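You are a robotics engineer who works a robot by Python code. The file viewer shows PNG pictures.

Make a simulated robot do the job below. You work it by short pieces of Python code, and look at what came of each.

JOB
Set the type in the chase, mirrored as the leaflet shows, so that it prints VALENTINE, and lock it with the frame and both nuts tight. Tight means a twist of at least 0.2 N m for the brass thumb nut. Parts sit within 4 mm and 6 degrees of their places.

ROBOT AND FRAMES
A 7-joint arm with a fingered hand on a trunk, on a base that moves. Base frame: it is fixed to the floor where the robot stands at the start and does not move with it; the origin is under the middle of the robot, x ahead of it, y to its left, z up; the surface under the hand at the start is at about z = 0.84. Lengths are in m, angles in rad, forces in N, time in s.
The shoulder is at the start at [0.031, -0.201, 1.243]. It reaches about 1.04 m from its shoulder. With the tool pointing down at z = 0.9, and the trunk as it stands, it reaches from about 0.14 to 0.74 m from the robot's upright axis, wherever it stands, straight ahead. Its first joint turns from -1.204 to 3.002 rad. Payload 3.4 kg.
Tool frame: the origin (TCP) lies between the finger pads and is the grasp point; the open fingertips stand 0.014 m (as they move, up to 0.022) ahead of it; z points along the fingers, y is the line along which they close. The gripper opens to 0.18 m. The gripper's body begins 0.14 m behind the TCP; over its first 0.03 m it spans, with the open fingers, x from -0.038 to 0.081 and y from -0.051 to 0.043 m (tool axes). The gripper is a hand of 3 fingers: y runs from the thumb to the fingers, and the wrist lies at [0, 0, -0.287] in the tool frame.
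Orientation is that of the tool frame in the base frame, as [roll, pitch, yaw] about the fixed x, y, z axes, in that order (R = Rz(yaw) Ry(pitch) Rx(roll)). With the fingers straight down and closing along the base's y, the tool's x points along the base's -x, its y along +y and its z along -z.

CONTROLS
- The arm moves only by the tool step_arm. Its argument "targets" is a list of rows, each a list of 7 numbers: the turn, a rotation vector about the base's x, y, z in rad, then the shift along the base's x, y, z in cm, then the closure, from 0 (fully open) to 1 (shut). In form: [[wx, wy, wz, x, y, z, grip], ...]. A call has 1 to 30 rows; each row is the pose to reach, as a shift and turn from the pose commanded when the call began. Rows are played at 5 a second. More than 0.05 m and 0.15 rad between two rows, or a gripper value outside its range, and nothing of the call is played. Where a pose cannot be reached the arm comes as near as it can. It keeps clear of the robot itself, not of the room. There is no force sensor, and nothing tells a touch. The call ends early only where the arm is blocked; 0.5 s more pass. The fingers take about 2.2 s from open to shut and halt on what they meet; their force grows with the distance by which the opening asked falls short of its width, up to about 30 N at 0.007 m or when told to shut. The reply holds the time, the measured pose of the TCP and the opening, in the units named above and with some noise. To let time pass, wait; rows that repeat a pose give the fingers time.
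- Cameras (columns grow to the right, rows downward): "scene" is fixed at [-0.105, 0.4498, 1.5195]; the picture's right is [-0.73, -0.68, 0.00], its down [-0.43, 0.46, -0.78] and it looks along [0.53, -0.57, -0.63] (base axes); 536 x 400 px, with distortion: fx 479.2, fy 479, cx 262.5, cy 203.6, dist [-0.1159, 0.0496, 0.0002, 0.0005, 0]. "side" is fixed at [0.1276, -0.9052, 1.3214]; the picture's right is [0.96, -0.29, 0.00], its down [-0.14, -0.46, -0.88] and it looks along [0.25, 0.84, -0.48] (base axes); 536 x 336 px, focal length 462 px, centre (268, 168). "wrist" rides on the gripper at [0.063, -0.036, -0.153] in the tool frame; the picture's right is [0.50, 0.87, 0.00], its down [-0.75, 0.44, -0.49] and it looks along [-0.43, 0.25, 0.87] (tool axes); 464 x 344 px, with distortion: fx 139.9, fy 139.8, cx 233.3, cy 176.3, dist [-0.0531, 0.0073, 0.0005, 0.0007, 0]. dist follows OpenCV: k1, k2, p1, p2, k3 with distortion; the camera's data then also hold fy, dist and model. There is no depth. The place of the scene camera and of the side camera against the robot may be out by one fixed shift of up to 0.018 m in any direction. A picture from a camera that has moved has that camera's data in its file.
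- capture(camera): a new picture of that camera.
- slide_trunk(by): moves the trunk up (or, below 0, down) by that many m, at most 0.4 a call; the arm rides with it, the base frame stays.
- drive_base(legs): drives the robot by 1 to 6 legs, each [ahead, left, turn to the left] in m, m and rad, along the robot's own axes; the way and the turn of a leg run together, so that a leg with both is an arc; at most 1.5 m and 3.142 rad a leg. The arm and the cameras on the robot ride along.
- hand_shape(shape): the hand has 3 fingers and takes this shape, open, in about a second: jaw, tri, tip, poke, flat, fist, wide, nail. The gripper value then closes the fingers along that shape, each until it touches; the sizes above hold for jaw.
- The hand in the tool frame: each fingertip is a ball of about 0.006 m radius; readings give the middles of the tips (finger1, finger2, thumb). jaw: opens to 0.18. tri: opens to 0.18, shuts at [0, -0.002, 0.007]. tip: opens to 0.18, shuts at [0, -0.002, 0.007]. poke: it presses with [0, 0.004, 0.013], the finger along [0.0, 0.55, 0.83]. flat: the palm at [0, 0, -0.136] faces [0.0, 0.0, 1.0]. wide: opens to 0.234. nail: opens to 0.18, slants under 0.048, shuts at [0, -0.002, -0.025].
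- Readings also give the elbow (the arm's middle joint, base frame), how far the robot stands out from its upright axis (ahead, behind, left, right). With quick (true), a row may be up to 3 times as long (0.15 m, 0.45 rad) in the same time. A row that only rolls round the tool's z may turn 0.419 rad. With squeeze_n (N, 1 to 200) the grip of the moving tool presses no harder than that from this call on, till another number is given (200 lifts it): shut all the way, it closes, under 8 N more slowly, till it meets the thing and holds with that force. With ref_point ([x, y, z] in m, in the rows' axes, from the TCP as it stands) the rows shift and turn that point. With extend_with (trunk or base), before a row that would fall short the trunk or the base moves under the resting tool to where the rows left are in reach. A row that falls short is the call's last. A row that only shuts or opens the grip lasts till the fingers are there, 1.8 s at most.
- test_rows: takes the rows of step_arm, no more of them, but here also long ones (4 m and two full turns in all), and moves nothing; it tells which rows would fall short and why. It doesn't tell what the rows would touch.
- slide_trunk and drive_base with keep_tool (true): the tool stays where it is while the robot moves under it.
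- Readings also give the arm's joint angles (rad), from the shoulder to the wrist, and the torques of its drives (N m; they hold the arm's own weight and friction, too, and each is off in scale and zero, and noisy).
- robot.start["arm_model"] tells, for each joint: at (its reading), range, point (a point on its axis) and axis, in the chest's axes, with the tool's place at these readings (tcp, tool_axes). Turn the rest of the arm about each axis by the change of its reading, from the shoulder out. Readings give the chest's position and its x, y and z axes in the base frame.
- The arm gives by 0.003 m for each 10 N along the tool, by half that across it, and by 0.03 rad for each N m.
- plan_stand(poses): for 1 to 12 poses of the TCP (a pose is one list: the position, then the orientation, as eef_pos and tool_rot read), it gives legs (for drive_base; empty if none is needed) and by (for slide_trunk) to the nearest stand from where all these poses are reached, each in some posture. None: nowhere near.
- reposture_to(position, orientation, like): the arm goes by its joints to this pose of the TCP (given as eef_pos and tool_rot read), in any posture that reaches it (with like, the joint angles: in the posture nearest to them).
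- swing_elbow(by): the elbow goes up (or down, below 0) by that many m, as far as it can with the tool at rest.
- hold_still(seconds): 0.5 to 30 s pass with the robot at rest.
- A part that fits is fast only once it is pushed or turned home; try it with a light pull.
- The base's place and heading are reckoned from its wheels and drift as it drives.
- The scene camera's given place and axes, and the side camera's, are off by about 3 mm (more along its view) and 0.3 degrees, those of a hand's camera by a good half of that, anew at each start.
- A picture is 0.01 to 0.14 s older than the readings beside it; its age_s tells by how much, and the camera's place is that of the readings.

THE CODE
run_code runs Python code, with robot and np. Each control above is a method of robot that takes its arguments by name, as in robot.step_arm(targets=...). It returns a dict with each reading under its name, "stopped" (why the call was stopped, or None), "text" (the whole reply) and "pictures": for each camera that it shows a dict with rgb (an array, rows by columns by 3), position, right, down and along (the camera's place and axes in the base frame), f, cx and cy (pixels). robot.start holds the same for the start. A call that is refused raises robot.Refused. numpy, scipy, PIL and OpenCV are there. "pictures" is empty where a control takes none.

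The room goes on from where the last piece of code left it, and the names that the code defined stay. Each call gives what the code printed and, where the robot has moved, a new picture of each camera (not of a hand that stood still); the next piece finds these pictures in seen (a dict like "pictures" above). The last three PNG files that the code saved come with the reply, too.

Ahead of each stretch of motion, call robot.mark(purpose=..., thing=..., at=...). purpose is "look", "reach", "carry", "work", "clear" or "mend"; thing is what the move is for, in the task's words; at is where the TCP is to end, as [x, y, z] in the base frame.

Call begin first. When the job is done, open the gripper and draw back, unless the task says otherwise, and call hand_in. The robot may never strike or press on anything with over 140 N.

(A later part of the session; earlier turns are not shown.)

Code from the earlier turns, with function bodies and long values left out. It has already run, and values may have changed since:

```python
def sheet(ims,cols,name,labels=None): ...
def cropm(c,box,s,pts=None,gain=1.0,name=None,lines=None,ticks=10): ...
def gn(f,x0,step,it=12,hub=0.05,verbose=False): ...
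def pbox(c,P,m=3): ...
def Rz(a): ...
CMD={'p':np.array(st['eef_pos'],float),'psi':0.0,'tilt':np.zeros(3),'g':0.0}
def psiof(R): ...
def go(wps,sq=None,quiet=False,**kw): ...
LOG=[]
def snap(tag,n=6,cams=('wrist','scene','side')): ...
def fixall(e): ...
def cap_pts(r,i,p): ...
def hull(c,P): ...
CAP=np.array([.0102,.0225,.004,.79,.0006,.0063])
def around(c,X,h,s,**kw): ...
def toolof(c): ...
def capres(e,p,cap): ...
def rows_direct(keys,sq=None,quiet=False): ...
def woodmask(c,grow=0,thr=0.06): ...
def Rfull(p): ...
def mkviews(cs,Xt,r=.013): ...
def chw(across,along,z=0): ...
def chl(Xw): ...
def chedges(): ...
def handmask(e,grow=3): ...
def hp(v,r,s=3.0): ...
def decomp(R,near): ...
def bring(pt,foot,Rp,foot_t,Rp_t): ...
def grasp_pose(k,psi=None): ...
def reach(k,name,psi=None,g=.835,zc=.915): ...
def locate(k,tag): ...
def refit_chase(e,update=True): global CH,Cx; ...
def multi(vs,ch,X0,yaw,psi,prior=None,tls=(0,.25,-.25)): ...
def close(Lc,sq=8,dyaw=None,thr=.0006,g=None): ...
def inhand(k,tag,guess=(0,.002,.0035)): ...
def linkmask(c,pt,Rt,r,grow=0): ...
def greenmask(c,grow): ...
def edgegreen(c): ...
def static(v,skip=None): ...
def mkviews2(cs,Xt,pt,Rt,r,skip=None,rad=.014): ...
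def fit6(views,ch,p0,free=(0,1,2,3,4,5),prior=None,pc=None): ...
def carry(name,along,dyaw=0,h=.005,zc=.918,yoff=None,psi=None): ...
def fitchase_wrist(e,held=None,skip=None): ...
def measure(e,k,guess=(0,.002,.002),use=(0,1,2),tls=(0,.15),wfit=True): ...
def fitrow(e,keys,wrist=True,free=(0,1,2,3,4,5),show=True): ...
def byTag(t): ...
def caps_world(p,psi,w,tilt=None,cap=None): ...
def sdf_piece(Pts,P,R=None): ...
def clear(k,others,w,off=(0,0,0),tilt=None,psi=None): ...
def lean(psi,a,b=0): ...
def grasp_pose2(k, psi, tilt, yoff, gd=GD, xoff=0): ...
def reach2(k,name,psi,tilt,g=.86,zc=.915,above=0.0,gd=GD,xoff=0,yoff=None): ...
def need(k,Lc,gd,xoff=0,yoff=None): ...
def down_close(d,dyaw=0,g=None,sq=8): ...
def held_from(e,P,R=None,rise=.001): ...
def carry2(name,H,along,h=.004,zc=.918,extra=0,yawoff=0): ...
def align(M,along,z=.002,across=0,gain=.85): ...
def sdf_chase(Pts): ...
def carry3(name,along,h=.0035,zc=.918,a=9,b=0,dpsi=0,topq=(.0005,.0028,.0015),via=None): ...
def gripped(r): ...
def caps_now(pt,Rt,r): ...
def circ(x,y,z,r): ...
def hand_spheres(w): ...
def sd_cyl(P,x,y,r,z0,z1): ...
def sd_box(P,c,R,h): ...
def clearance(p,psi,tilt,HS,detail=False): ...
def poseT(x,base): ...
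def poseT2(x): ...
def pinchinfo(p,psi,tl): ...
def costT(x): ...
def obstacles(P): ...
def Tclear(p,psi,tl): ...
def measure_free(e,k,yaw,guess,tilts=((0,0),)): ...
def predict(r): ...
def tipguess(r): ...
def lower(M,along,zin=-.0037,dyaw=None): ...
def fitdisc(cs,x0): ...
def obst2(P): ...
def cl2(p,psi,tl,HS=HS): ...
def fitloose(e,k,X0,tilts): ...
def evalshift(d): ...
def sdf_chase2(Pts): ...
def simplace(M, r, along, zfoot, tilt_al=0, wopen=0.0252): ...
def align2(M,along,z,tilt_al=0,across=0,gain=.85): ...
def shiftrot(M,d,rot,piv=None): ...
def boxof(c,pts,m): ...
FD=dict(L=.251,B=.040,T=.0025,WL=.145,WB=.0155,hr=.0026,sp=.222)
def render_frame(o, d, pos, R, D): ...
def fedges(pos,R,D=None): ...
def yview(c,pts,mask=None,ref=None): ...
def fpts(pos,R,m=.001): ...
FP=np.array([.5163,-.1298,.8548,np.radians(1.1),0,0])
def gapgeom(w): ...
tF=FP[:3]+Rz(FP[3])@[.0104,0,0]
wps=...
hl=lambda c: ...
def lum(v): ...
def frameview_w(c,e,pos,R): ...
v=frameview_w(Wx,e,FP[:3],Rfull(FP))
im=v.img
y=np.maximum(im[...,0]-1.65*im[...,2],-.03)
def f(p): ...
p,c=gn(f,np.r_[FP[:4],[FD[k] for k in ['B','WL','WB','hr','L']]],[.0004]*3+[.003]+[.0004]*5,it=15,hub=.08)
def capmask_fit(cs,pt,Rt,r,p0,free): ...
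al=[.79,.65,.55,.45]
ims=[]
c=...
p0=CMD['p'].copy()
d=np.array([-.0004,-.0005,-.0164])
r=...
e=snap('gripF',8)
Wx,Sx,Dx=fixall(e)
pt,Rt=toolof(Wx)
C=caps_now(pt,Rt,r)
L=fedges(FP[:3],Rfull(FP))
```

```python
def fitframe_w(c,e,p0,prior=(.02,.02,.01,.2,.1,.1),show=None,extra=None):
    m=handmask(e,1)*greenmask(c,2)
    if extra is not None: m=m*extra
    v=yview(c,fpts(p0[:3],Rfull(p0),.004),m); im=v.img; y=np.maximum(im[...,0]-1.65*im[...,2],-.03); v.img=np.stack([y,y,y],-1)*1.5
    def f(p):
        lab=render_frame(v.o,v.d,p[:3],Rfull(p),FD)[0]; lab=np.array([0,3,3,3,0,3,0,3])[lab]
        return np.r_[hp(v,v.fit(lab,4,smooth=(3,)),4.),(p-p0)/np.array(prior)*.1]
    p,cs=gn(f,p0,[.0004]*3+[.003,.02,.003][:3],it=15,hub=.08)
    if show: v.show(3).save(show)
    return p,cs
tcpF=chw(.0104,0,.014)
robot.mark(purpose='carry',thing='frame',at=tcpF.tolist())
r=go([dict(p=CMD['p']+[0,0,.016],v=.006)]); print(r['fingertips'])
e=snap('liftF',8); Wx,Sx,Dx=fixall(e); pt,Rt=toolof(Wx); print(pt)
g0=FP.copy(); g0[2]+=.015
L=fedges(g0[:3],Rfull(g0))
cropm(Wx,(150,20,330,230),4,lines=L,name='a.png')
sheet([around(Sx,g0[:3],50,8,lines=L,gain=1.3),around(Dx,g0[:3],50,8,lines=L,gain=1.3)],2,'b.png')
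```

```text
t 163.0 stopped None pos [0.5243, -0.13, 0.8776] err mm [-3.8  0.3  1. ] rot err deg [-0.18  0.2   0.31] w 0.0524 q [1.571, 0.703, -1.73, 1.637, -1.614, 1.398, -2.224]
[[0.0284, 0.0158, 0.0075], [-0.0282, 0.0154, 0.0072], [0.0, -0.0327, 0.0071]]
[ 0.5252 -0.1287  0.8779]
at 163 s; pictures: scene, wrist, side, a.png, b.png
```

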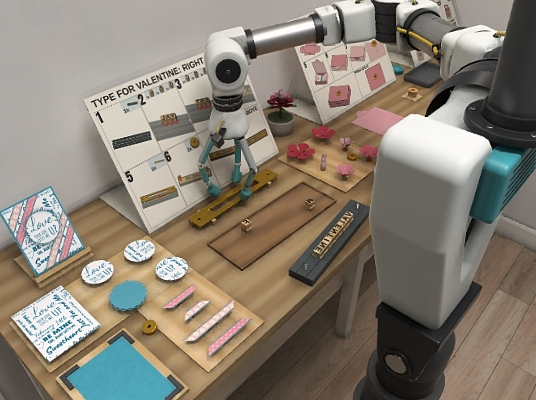

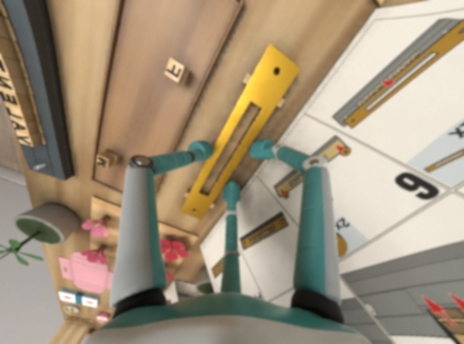

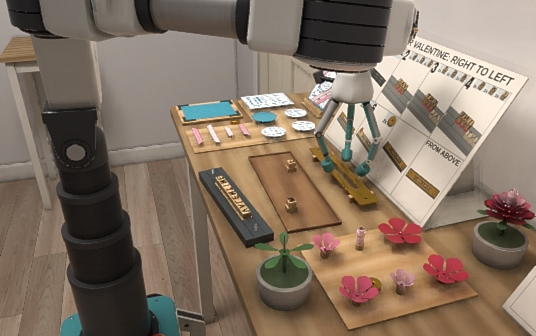

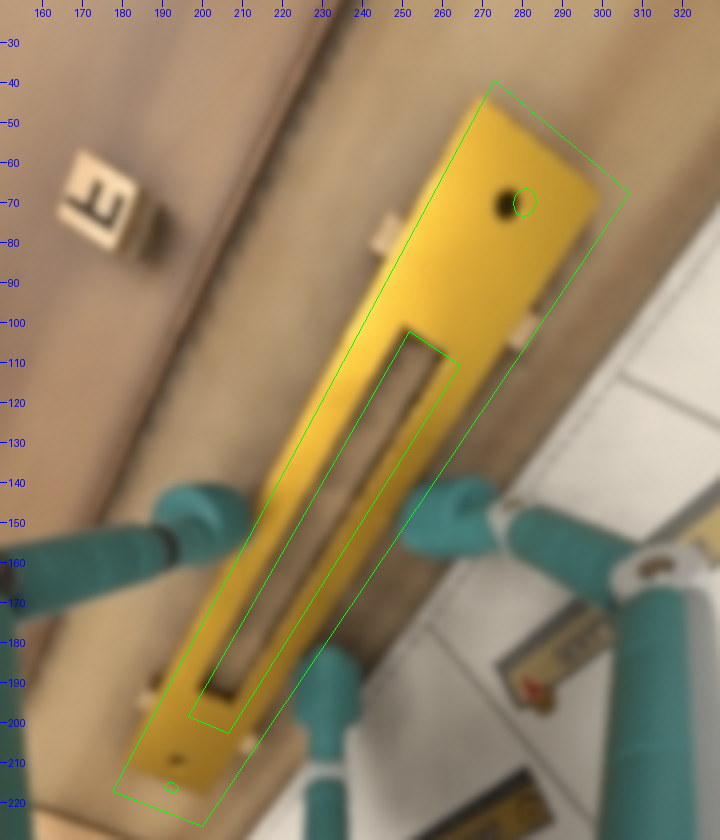

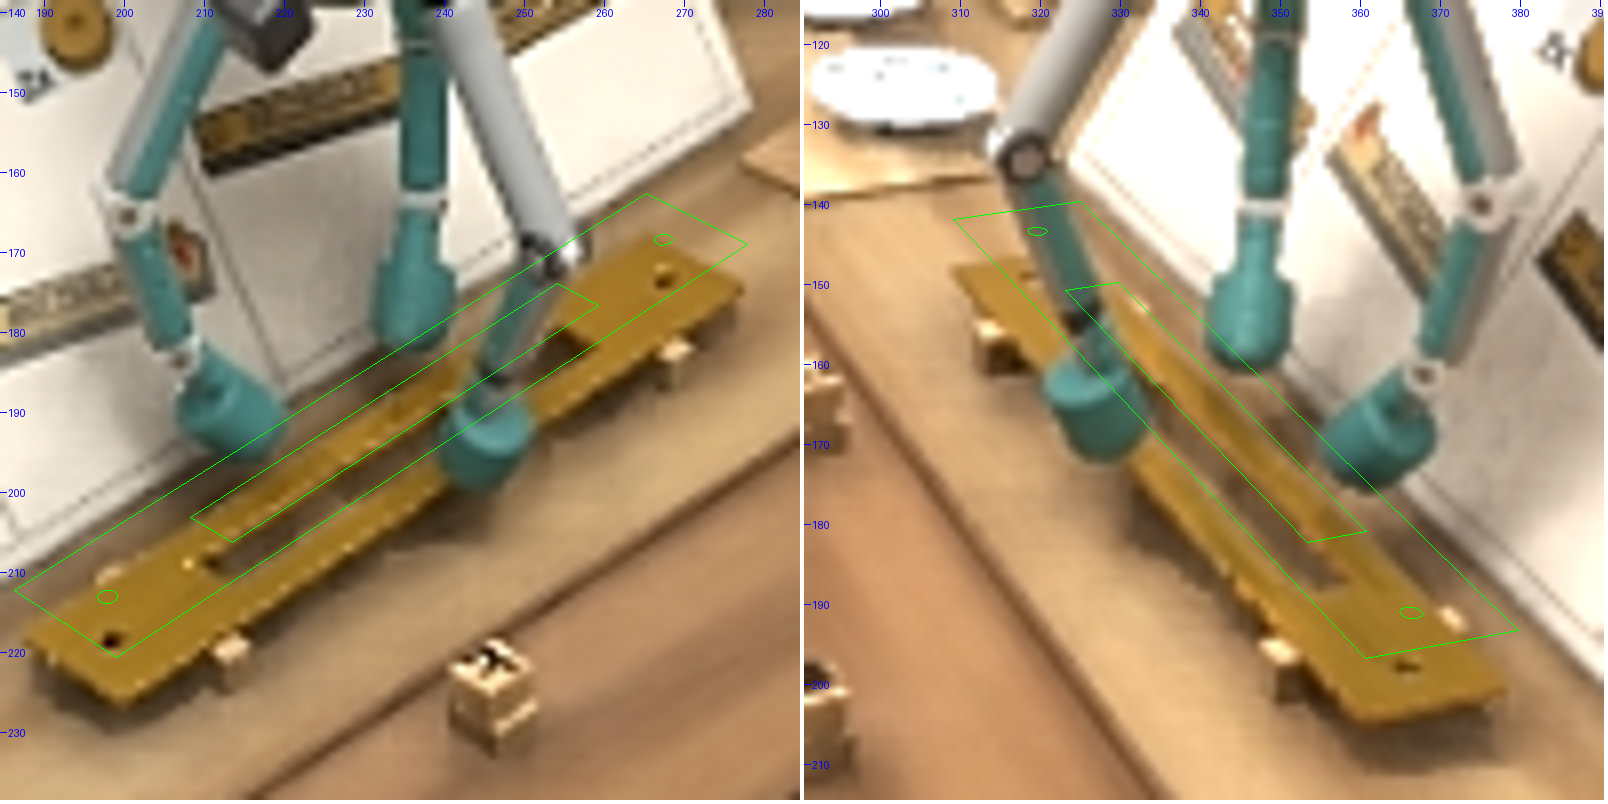

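```python
p,cs=fitframe_w(Wx,e,FP,prior=(.02,.02,.0003,.2,.001,.001)); print(p[:3],np.degrees(p[3:]))
tF=p[:3]+Rz(p[3])@[.0104,0,0]; tF[2]=.8590; d=tF-pt; print(d*1e3,psiof(Rt))
FP[:2]=p[:2]; FP[3]=p[3]
robot.mark(purpose='mend',thing='frame',at=tF.tolist())
p0=CMD['p'].copy(); dps=270+np.degrees(p[3])-psiof(Rt)
r=rows_direct([dict(p=p0+d*[.4,.4,.0],g=1-.064/.18,psi=CMD['psi']+dps),dict(p=p0+d*[.8,.8,.15],g=1-.070/.18),dict(p=p0+d*[1,1,.5]),dict(p=p0+d*[1,1,.8]),dict(p=p0+d*[1,1,.95]),dict(p=p0+d)]); print(r['fingertips'])
e=snap('atF2',8); Wx,Sx,Dx=fixall(e); pt,Rt=toolof(Wx); p,cs=fitframe_w(Wx,e,FP,prior=(.02,.02,.01,.2,.002,.002)); print(pt,'frame in tool',(Rt.T@(p[:3]-pt)*1e3).round(1),p[:3],np.degrees(p[3]),psiof(Rt))
L=fedges(FP[:3],Rfull(FP))
sheet([around(Sx,FP[:3],30,12,lines=L,gain=1.4),around(Dx,FP[:3],30,12,lines=L,gain=1.4)],2,'b.png')
```

```text
[ 0.5153 -0.1284  0.8553] [0.9282 0.0001 0.0402]
[  0.5817   0.5013 -18.9335] 271.141487693429
t 164.5 stopped None pos [0.5262, -0.1302, 0.859] err mm [-2.5 -0.4  1.3] rot err deg [-0.17  0.15  0.01] w 0.0701 q [1.543, 0.698, -1.737, 1.623, -1.634, 1.374, -2.218]
[[0.0347, 0.0196, 0.0067], [-0.0345, 0.0192, 0.007], [-0.0001, -0.0413, 0.0072]]
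[ 0.5271 -0.1287  0.8585] frame in tool [ -0.1 -10.2   4.3] [ 0.5168 -0.1289  0.8543] 0.9054070935559287 270.6631845246912
at 164 s; pictures: scene, wrist, side, b.png
```

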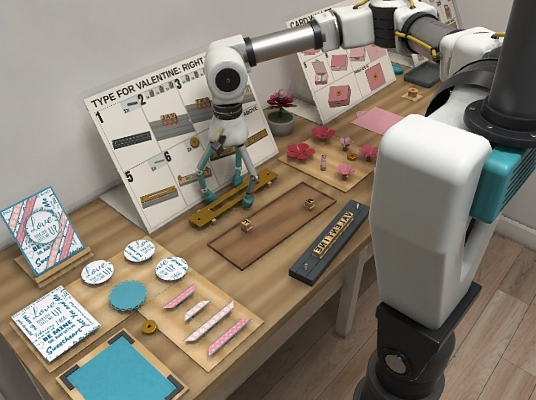

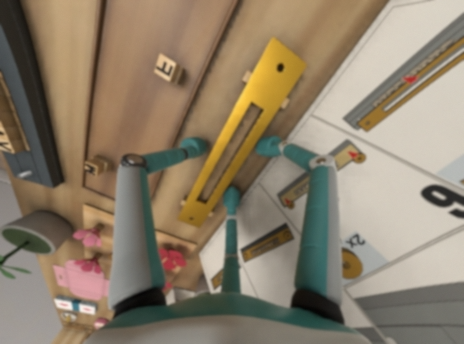

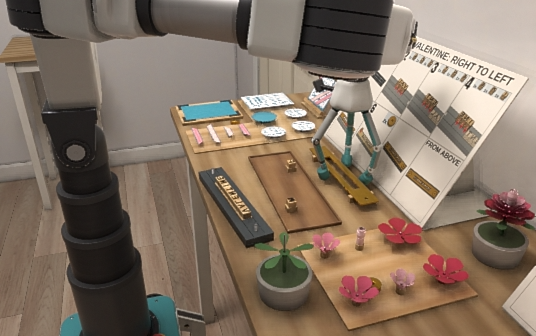

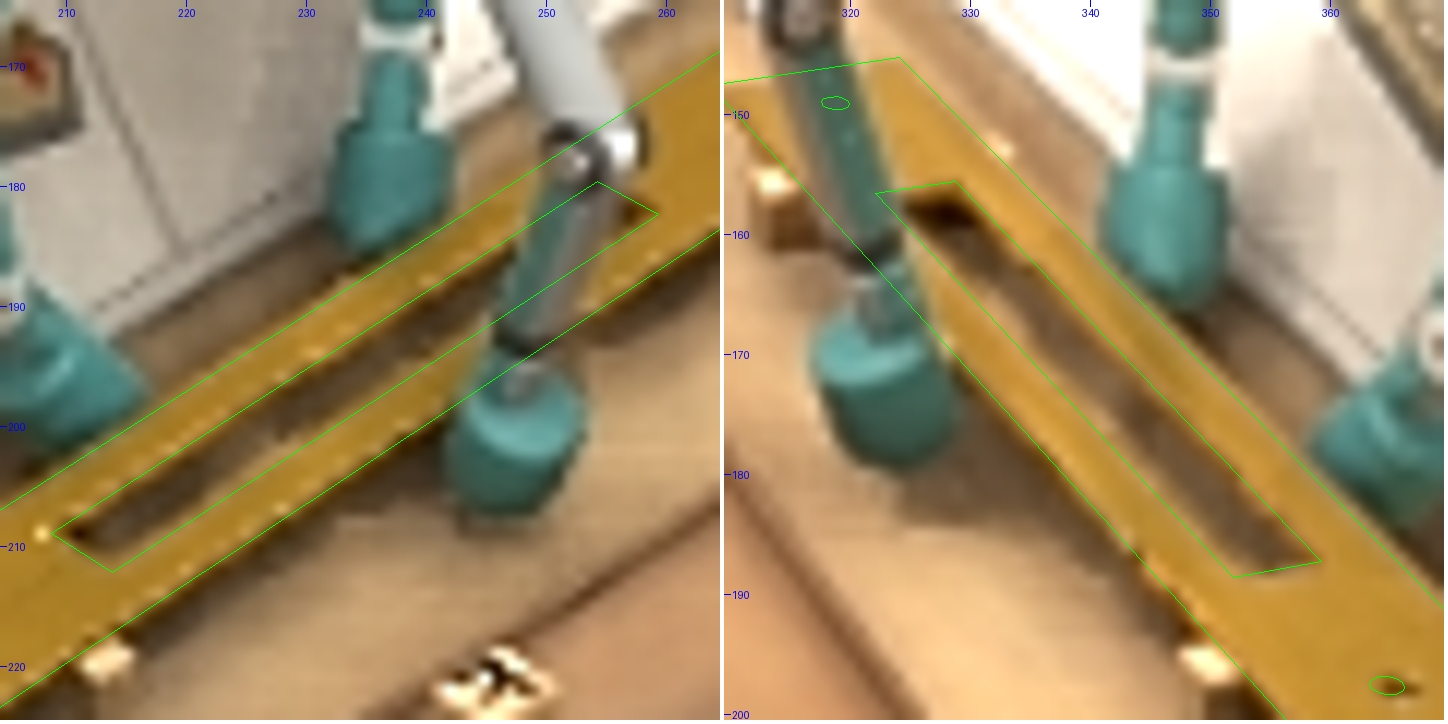

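```python
r=rows_direct([dict(p=CMD['p']+[0,0,-.001],psi=CMD['psi']+.2),dict(g=1-.051/.18)],sq=12); print(r['fingertips'])
robot.mark(purpose='carry',thing='frame',at=tcpF.tolist())
r=go([dict(p=CMD['p']+[0,0,.014],v=.005)]); print(r['fingertips'])
e=snap('liftF2',8); Wx,Sx,Dx=fixall(e); pt,Rt=toolof(Wx); print(pt)
g0=FP.copy(); g0[:3]=pt+Rt@[0,-.0102,.003]
p,cs=fitframe_w(Wx,e,g0); print('frame in tool',(Rt.T@(p[:3]-pt)*1e3).round(1),p[:3],np.degrees(p[3:]),psiof(Rt),cs)
L=fedges(p[:3],Rfull(p))
cropm(Wx,(150,20,330,230),4,lines=L,name='a.png')
sheet([around(Sx,g0[:3],50,8,lines=L,gain=1.3),around(Dx,g0[:3],50,8,lines=L,gain=1.3)],2,'b.png')
```

```text
t 166.2 stopped None pos [0.5269, -0.1298, 0.8583] err mm [-1.8 -0.   1.6] rot err deg [-0.12  0.15 -0.19] w 0.0289 q [1.541, 0.696, -1.737, 1.621, -1.635, 1.372, -2.218]
[[0.0128, 0.0082, 0.0052], [-0.0137, 0.008, 0.0054], [0.0, -0.0192, 0.0066]]
t 167.8 stopped None pos [0.5276, -0.1277, 0.8722] err mm [-1.1  2.1  1.5] rot err deg [-0.12  0.15 -0.19] w 0.0499 q [1.559, 0.7, -1.726, 1.625, -1.62, 1.393, -2.22]
[[0.0274, 0.0165, 0.0076], [-0.0271, 0.016, 0.0071], [0.0004, -0.0305, 0.0071]]
[ 0.5279 -0.1278  0.8709]
frame in tool [ -0.5 -14.    9.4] [ 0.5138 -0.1284  0.8617] [-0.4772 -3.1514  5.7721] 270.59342633253743 44.80846073952616
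at 168 s; pictures: scene, wrist, side, a.png, b.png
```

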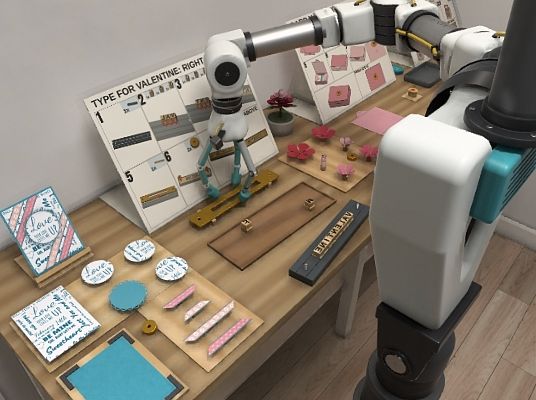

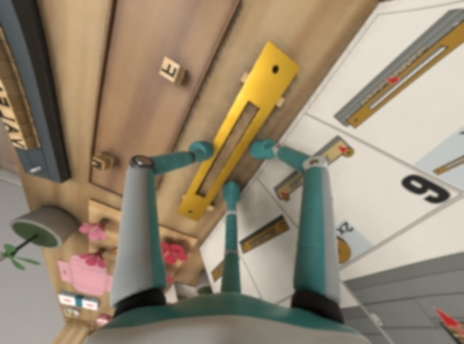

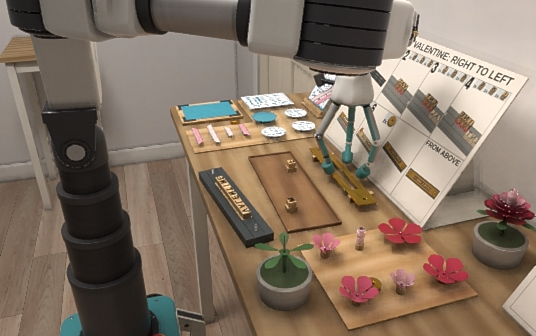

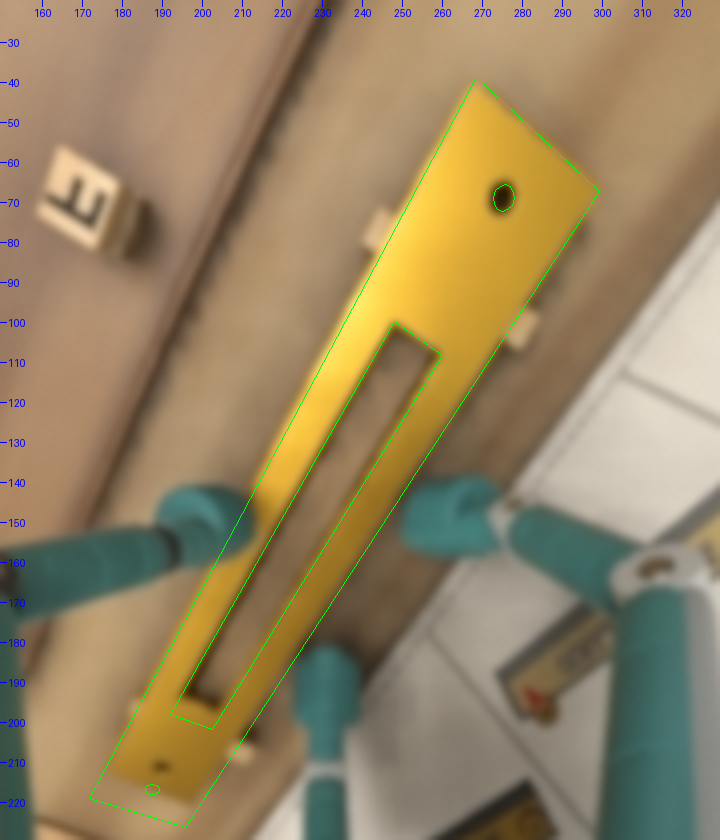

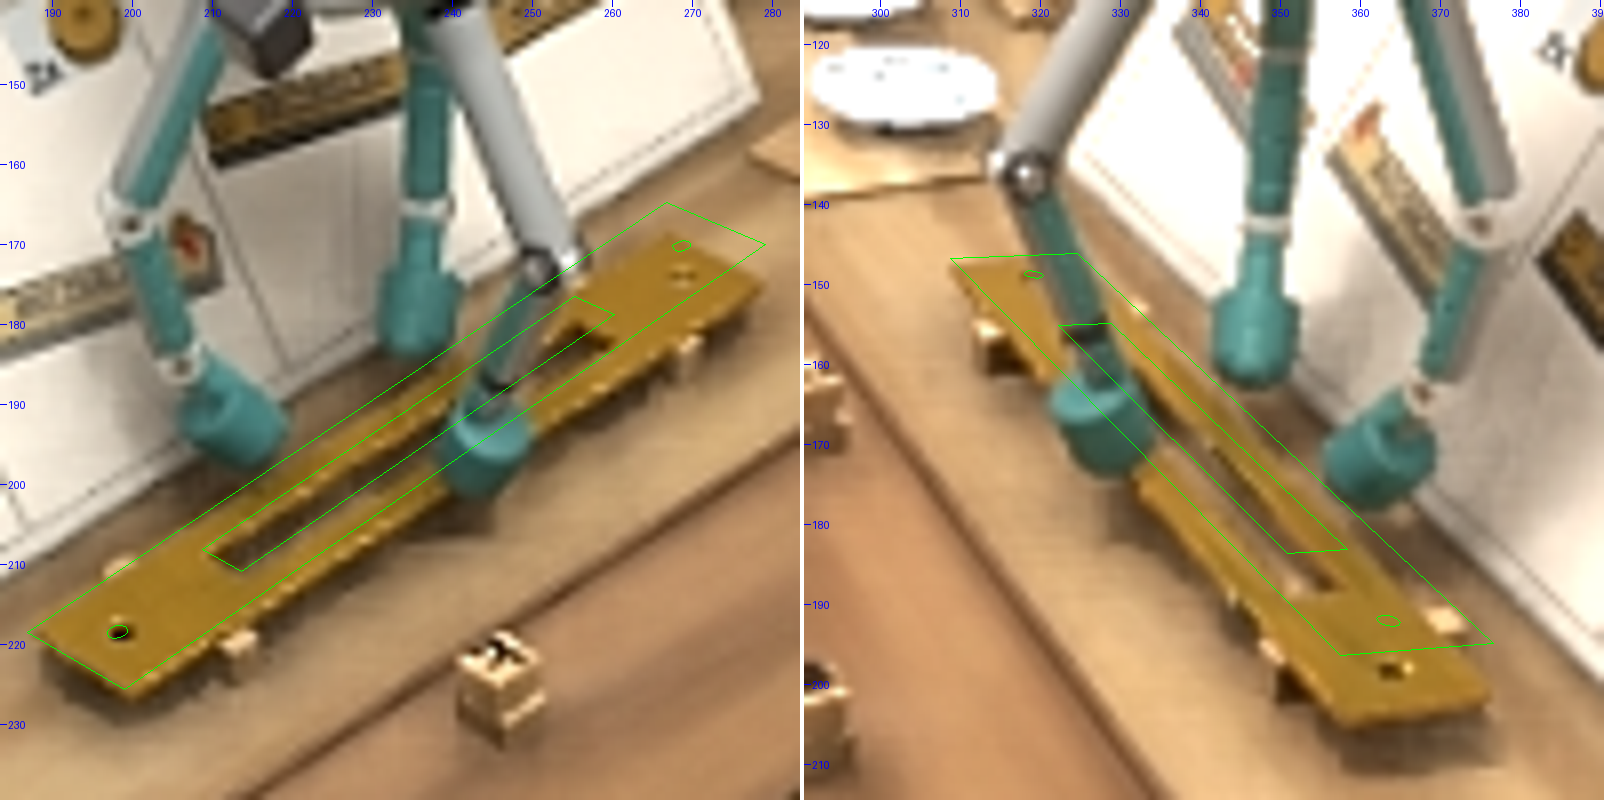

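```python
g0=FP.copy(); g0[:2]=[.514,-.129]; g0[3]=0
p,cs=fitframe_w(Wx,e,g0,prior=(.02,.02,.0005,.2,.001,.001)); print(p[:3],np.degrees(p[3:]),cs)
FP[:2]=p[:2]; FP[3]=p[3]
L=fedges(FP[:3],Rfull(FP))
sheet([cropm(Wx,(160,25,320,230),4,lines=L),around(Sx,g0[:3],50,7,lines=L,gain=1.3),around(Dx,g0[:3],50,7,lines=L,gain=1.3)],3,'b.png')
e1=[x for x in LOG if x['tag']=='gripF'][-1]; W1=fixall(e1)[0]; pt1,Rt1=toolof(W1)
g1=np.r_[.5165,-.1295,.8548,np.radians(1),0,0]; p1,cs=fitframe_w(W1,e1,g1); print('attempt 1: frame in tool',(Rt1.T@(p1[:3]-pt1)*1e3).round(1),np.degrees(p1[3:]).round(2),cs)
cropm(W1,(180,125,290,210),12,name='a.png',lines=fedges(p1[:3],Rfull(p1)))
```

```text
[ 0.5142 -0.1286  0.8545] [-0.076   0.0199  0.115 ] 28.379586369273248
attempt 1: frame in tool [ 1.  -9.8  6.9] [ 0.94 -0.04  0.4 ] 26.005119201838788
at 168 s; pictures: a.png
```

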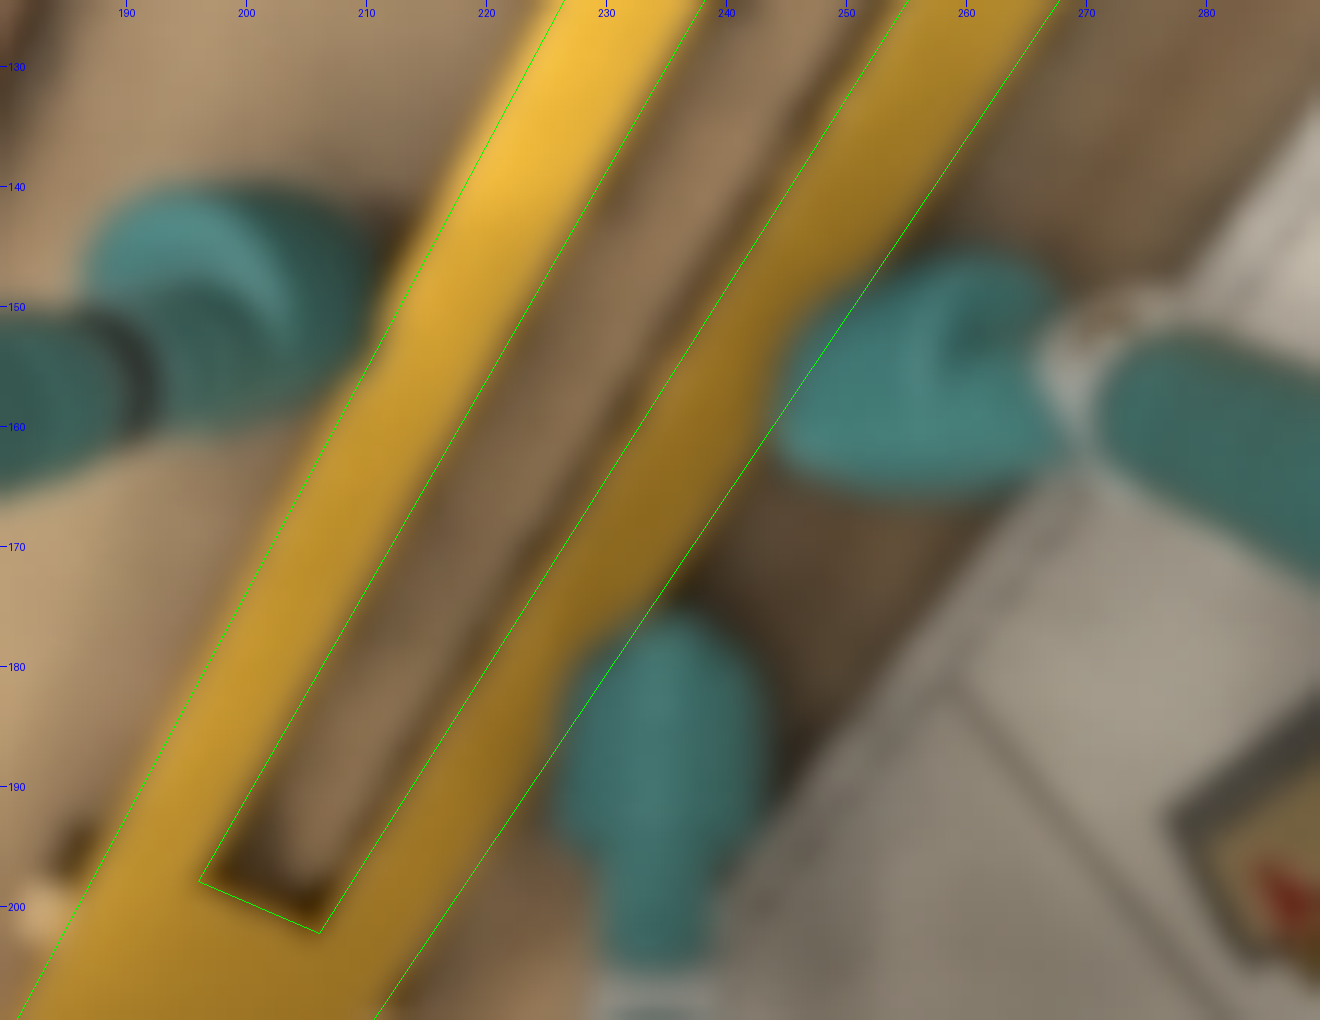

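```python
pf=p.copy()
tF=pf[:3]+Rz(pf[3])@[.0089,0,0]; tF[2]=pf[2]+.0052; d=tF-pt; dps=270+np.degrees(pf[3])-psiof(Rt); print(d*1e3,dps)
robot.mark(purpose='mend',thing='frame',at=tF.tolist())
p0=CMD['p'].copy()
r=rows_direct([dict(p=p0+d*[.5,.5,.0],g=1-.062/.18,psi=CMD['psi']+dps),dict(p=p0+d*[.9,.9,.2],g=1-.069/.18),dict(p=p0+d*[1,1,.6]),dict(p=p0+d*[1,1,.9]),dict(p=p0+d)]); print(r['fingertips'])
e=snap('atF3',10); Wx,Sx,Dx=fixall(e); pt,Rt=toolof(Wx); p,cs=fitframe_w(Wx,e,FP,prior=(.02,.02,.01,.2,.002,.002)); print(pt,'frame in tool',(Rt.T@(p[:3]-pt)*1e3).round(1),p[:3],np.degrees(p[3:]),psiof(Rt),cs)
Ft=(Rt.T@Rfull(p)); print(Ft.round(4))
```

```text
[ -4.8098  -0.8028 -11.2004] -0.6694720328116546
t 169.7 stopped None pos [0.5233, -0.1294, 0.8595] err mm [-0.6  1.2  0. ] rot err deg [-0.12  0.21 -0.03] w 0.0688 q [1.541, 0.703, -1.733, 1.635, -1.637, 1.375, -2.203]
[[0.035, 0.0198, 0.0068], [-0.0355, 0.0193, 0.0071], [0.0, -0.0409, 0.0078]]
[ 0.5217 -0.1291  0.8582] frame in tool [ 0.2 -8.5  4.3] [ 0.5132 -0.1289  0.854 ] [-0.0247 -0.1682  0.8663] 270.18371277002257 26.314217318084424
[[-0.0036  1.      0.0002]
 [ 1.      0.0036  0.0092]
 [ 0.0092  0.0003 -1.    ]]
at 170 s; pictures: scene, wrist, side
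```

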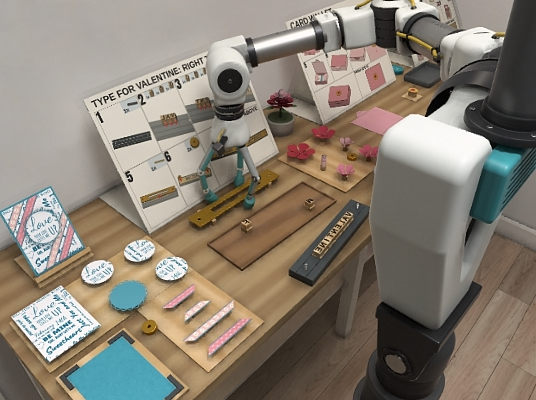

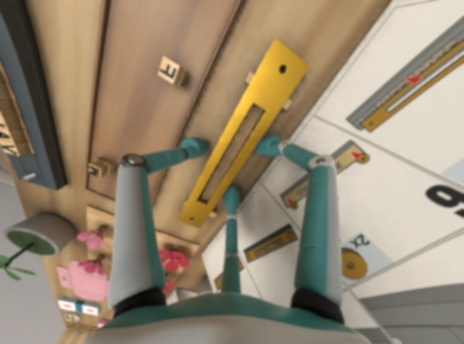

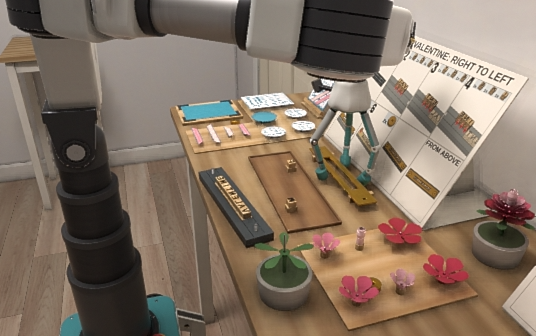

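```python
r=rows_direct([dict(p=CMD['p']+[0,0,.0006],psi=CMD['psi']-.15),dict(g=1-.051/.18)],sq=5); print(r['fingertips'])
e=snap('gripF3',10); Wx,Sx,Dx=fixall(e); pt,Rt=toolof(Wx); p,cs=fitframe_w(Wx,e,p); print(pt,'frame in tool',(Rt.T@(p[:3]-pt)*1e3).round(1),p[:3],np.degrees(p[3:]),psiof(Rt),cs)
L=fedges(p[:3],Rfull(p))
sheet([cropm(Wx,(180,125,290,210),6,lines=L),around(Sx,p[:3],28,9,lines=L,gain=1.3),around(Dx,p[:3],28,9,lines=L,gain=1.3)],3,'b.png')
```

```text
t 171.2 stopped None pos [0.5236, -0.131, 0.8602] err mm [-0.3 -0.4  0.1] rot err deg [-0.12  0.21  0.12] w 0.0517 q [1.541, 0.707, -1.733, 1.637, -1.635, 1.377, -2.204]
[[0.0245, 0.0157, 0.0061], [-0.0226, 0.0168, 0.0063], [0.0003, -0.0325, 0.0072]]
[ 0.5218 -0.1312  0.8596] frame in tool [ 1.4 -8.6  5.3] [ 0.5131 -0.1299  0.8543] [ 0.0207 -0.1928  1.2933] 270.23869564200345 25.83481342282664
at 171 s; pictures: scene, wrist, side, b.png
```

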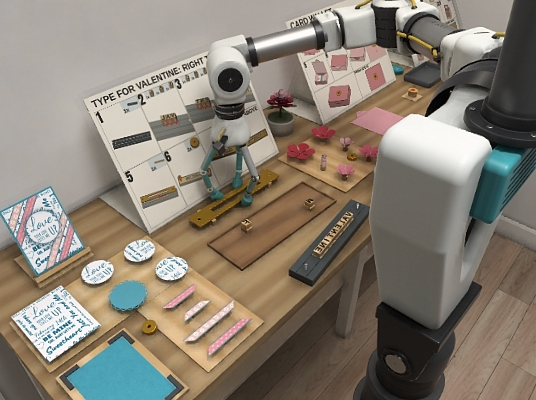

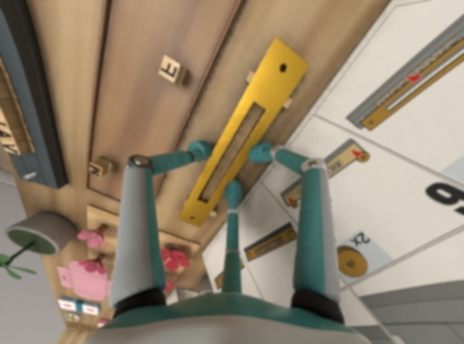

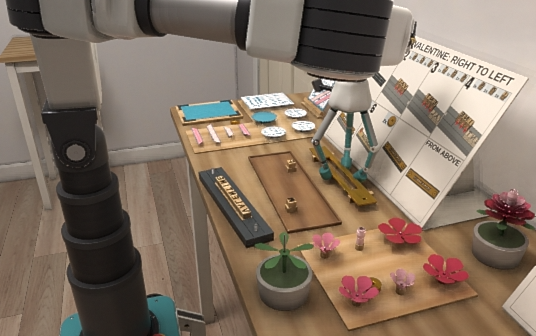

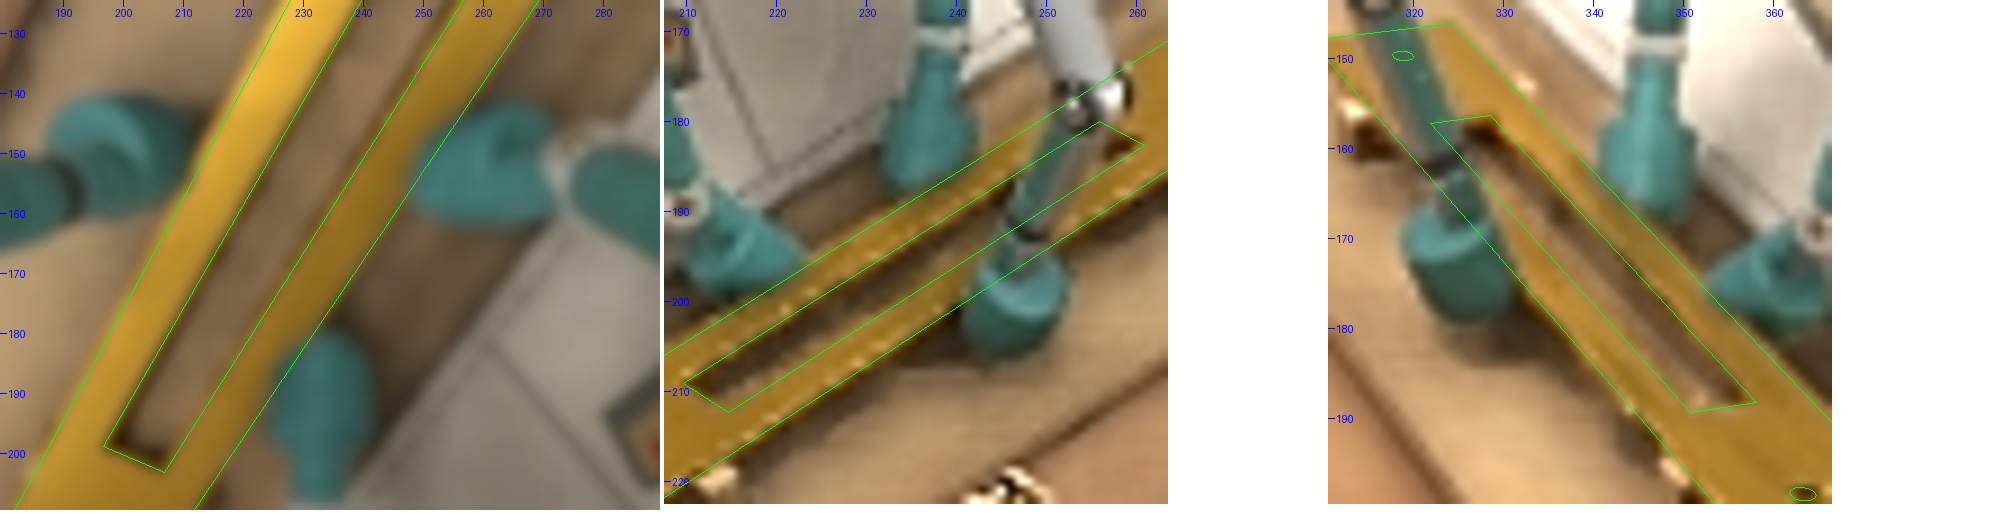

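```python
robot.mark(purpose='carry',thing='frame',at=tcpF.tolist())
gF=Rt.T@(p[:3]-pt)
r=go([dict(p=CMD['p']+[0,0,.008],v=.004)]); print(r['fingertips'])
e=snap('liftF3',8); Wx,Sx,Dx=fixall(e); pt,Rt=toolof(Wx)
g0=p.copy(); g0[:3]=pt+Rt@gF
p,cs=fitframe_w(Wx,e,g0); print(pt,'frame in tool',(Rt.T@(p[:3]-pt)*1e3).round(1),p[:3],np.degrees(p[3:]),psiof(Rt),cs)
L=fedges(p[:3],Rfull(p))
sheet([around(Sx,g0[:3],50,7,lines=L,gain=1.3),around(Dx,g0[:3],50,7,lines=L,gain=1.3)],2,'b.png')
```

```text
t 172.6 stopped None pos [0.5224, -0.1309, 0.8686] err mm [-1.5 -0.3  0.5] rot err deg [-0.12  0.21  0.12] w 0.0503 q [1.552, 0.709, -1.726, 1.644, -1.628, 1.389, -2.203]
[[0.0249, 0.0158, 0.007], [-0.0237, 0.0157, 0.0073], [-0.0008, -0.0334, 0.0087]]
[ 0.5226 -0.1297  0.8684] frame in tool [ 1.3 -8.8  7. ] [ 0.5137 -0.1284  0.8614] [-0.1366 -0.2686  0.3946] 270.20008819679515 28.600927219493204
at 173 s; pictures: scene, wrist, side, b.png
```

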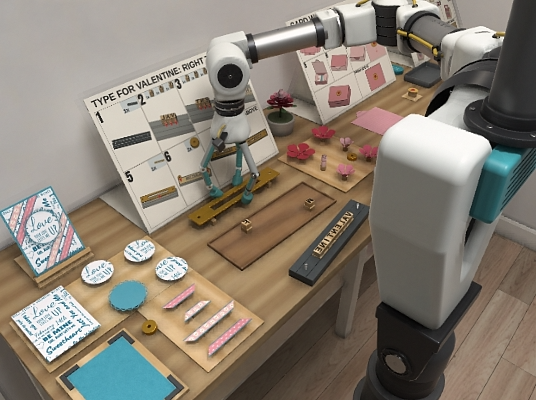

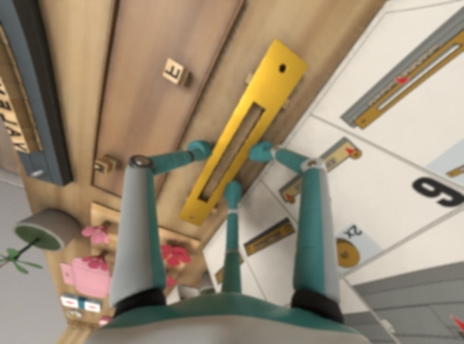

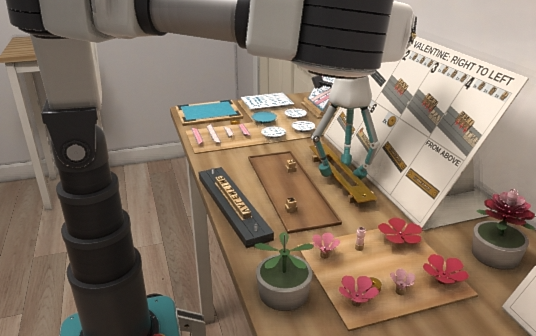

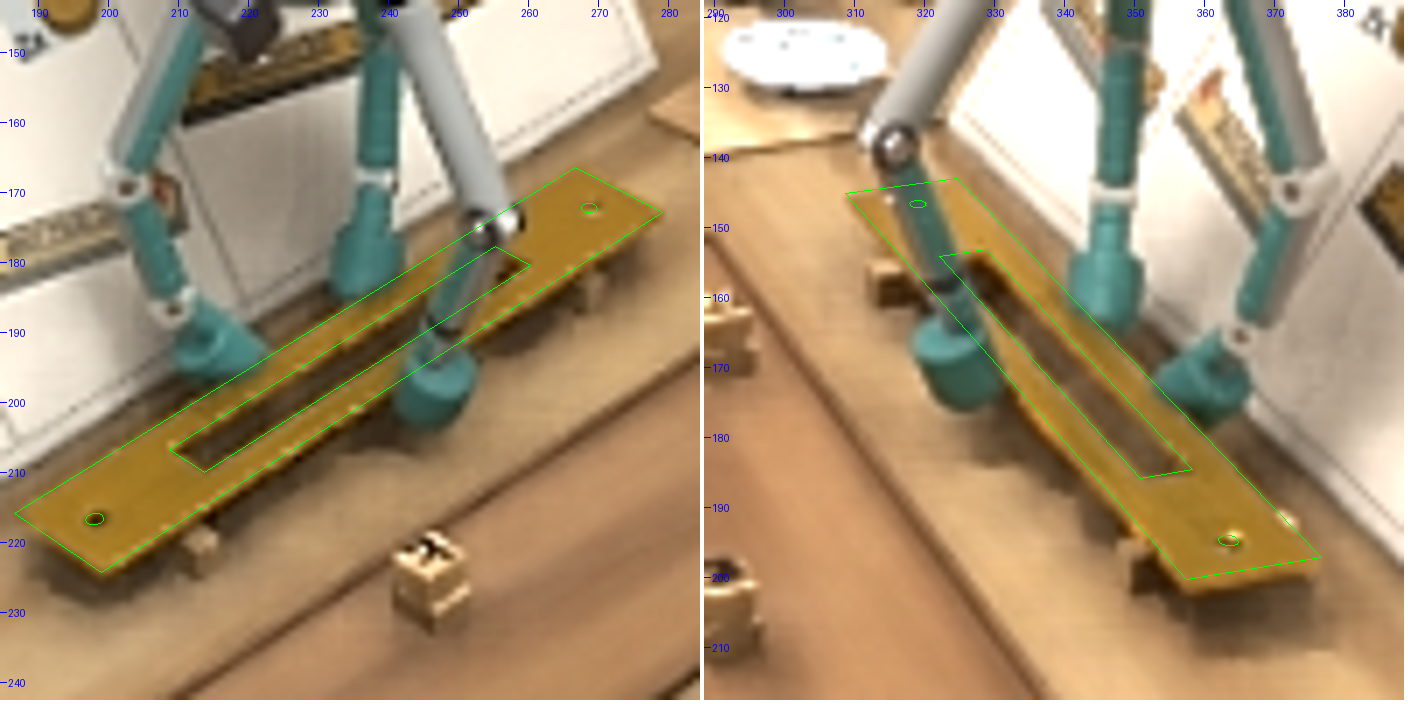

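```python
gF=Rt.T@(p[:3]-pt)
r=go([dict(p=CMD['p']+[-.004,0,.024],v=.006)]); print(r['fingertips'])
e=snap('liftF4',8); Wx,Sx,Dx=fixall(e); pt,Rt=toolof(Wx)
g0=p.copy(); g0[:3]=pt+Rt@gF
p,cs=fitframe_w(Wx,e,g0); print(pt,'frame in tool',(Rt.T@(p[:3]-pt)*1e3).round(1),p[:3],np.degrees(p[3:]),psiof(Rt),cs)
L=fedges(p[:3],Rfull(p))
sheet([around(Sx,g0[:3],50,7,lines=L,gain=1.3),around(Dx,g0[:3],50,7,lines=L,gain=1.3)],2,'b.png')
```

```text
t 174.2 stopped None pos [0.5183, -0.1324, 0.8928] err mm [-1.6 -1.8  0.7] rot err deg [-0.12  0.21  0.12] w 0.0523 q [1.583, 0.721, -1.717, 1.669, -1.604, 1.419, -2.192]
[[0.0273, 0.0162, 0.007], [-0.0274, 0.0165, 0.0069], [-0.0006, -0.031, 0.007]]
[ 0.5178 -0.1289  0.8931] frame in tool [ 1.5 -5.1 25.6] [ 0.5125 -0.1275  0.8676] [-0.7732 -2.8214 13.3996] 270.2083805091304 50.70500345042426
at 174 s; pictures: scene, wrist, side, b.png
```

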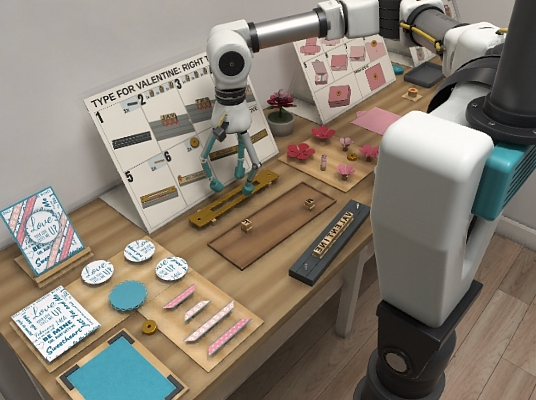

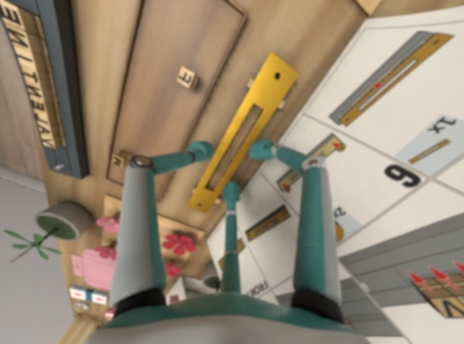

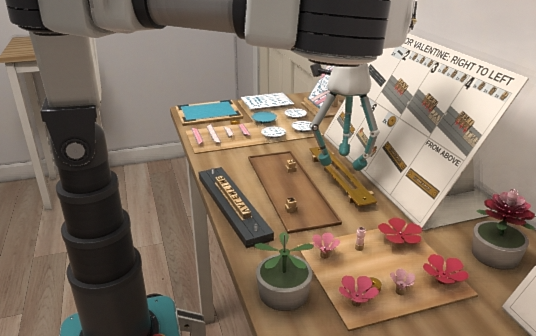

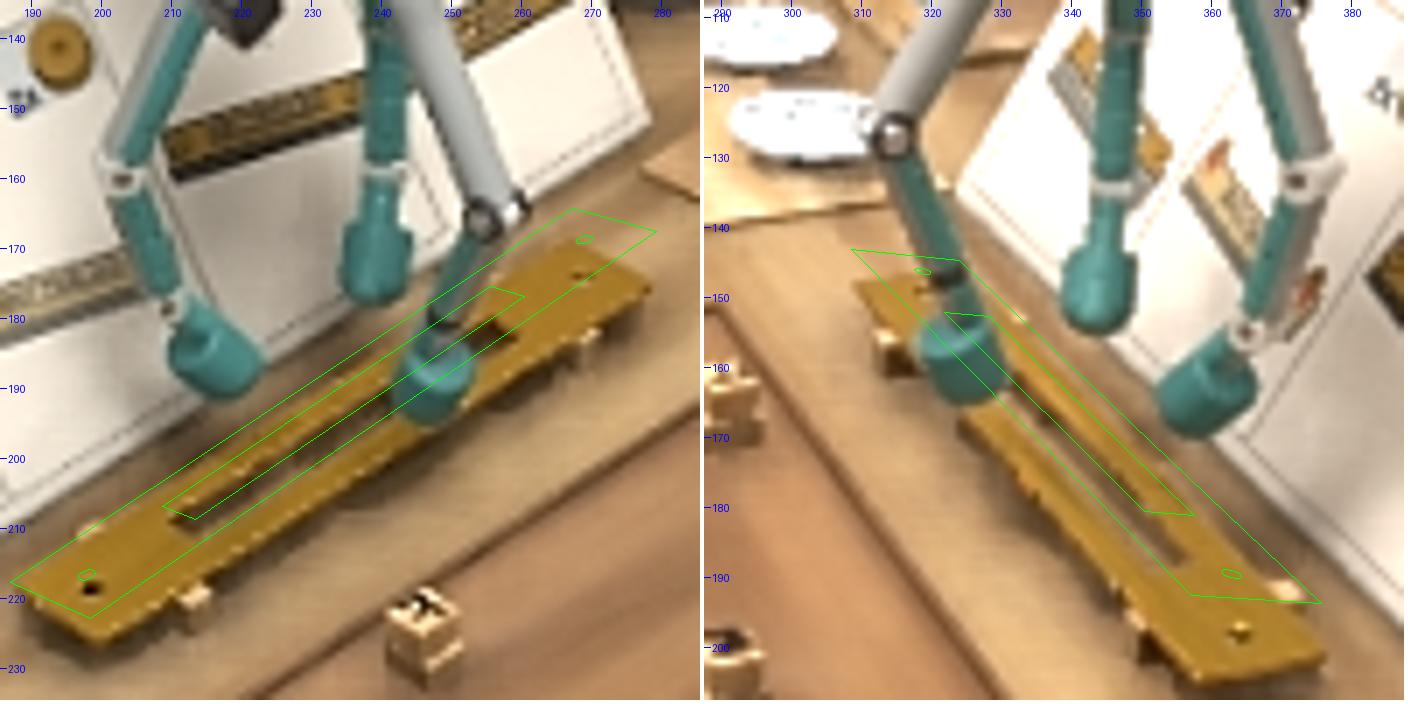

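```python
for tag in ['overF','gripF','liftF','atF2','liftF2','atF3','gripF3','liftF3','liftF4']:
    e_=[x for x in LOG if x['tag']==tag][-1]; print(tag,e_['r']['joint torques'],e_['r']['width'],round(.18*(1-e_['cmd']['g']),4))
g0=FP.copy(); g0[:2]=[.5135,-.129]; g0[3]=0
p,cs=fitframe_w(Wx,e,g0,prior=(.02,.02,.0005,.2,.001,.001)); print(p[:3],np.degrees(p[3:]),cs)
FP[:2]=p[:2]; FP[3]=p[3]; pf=p.copy()
L=fedges(FP[:3],Rfull(FP))
sheet([cropm(Wx,(170,40,320,220),3,lines=L),around(Sx,g0[:3],50,6,lines=L,gain=1.3),around(Dx,g0[:3],50,6,lines=L,gain=1.3)],3,'b.png')
```

```text
overF [20.72, 0.4, 8.7, 0.46, 0.62, -0.05, -0.12] 0.0734 0.074
gripF [21.13, 1.08, 8.34, 1.39, 0.74, 0.15, -0.04] 0.0472 0.052
liftF [21.38, -0.14, 9.55, 0.98, 0.77, 0.04, -0.01] 0.0524 0.052
atF2 [20.25, 1.44, 9.0, 0.72, 0.61, -0.05, -0.08] 0.0701 0.07
liftF2 [21.19, 1.67, 9.24, 1.25, 0.69, 0.03, -0.2] 0.0499 0.051
atF3 [20.49, 0.26, 9.12, 0.85, 0.62, 0.03, -0.1] 0.0688 0.069
gripF3 [21.45, 1.13, 8.93, 0.53, 0.66, -0.01, -0.06] 0.0517 0.051
liftF3 [22.41, 0.47, 9.94, 0.97, 0.76, 0.06, -0.05] 0.0503 0.051
liftF4 [21.31, 0.58, 9.3, 0.76, 0.73, 0.05, -0.06] 0.0523 0.051
[ 0.5139 -0.1277  0.8545] [ 0.0265 -0.0247  0.0445] 20.41479132601613
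at 174 s; pictures: b.png
```

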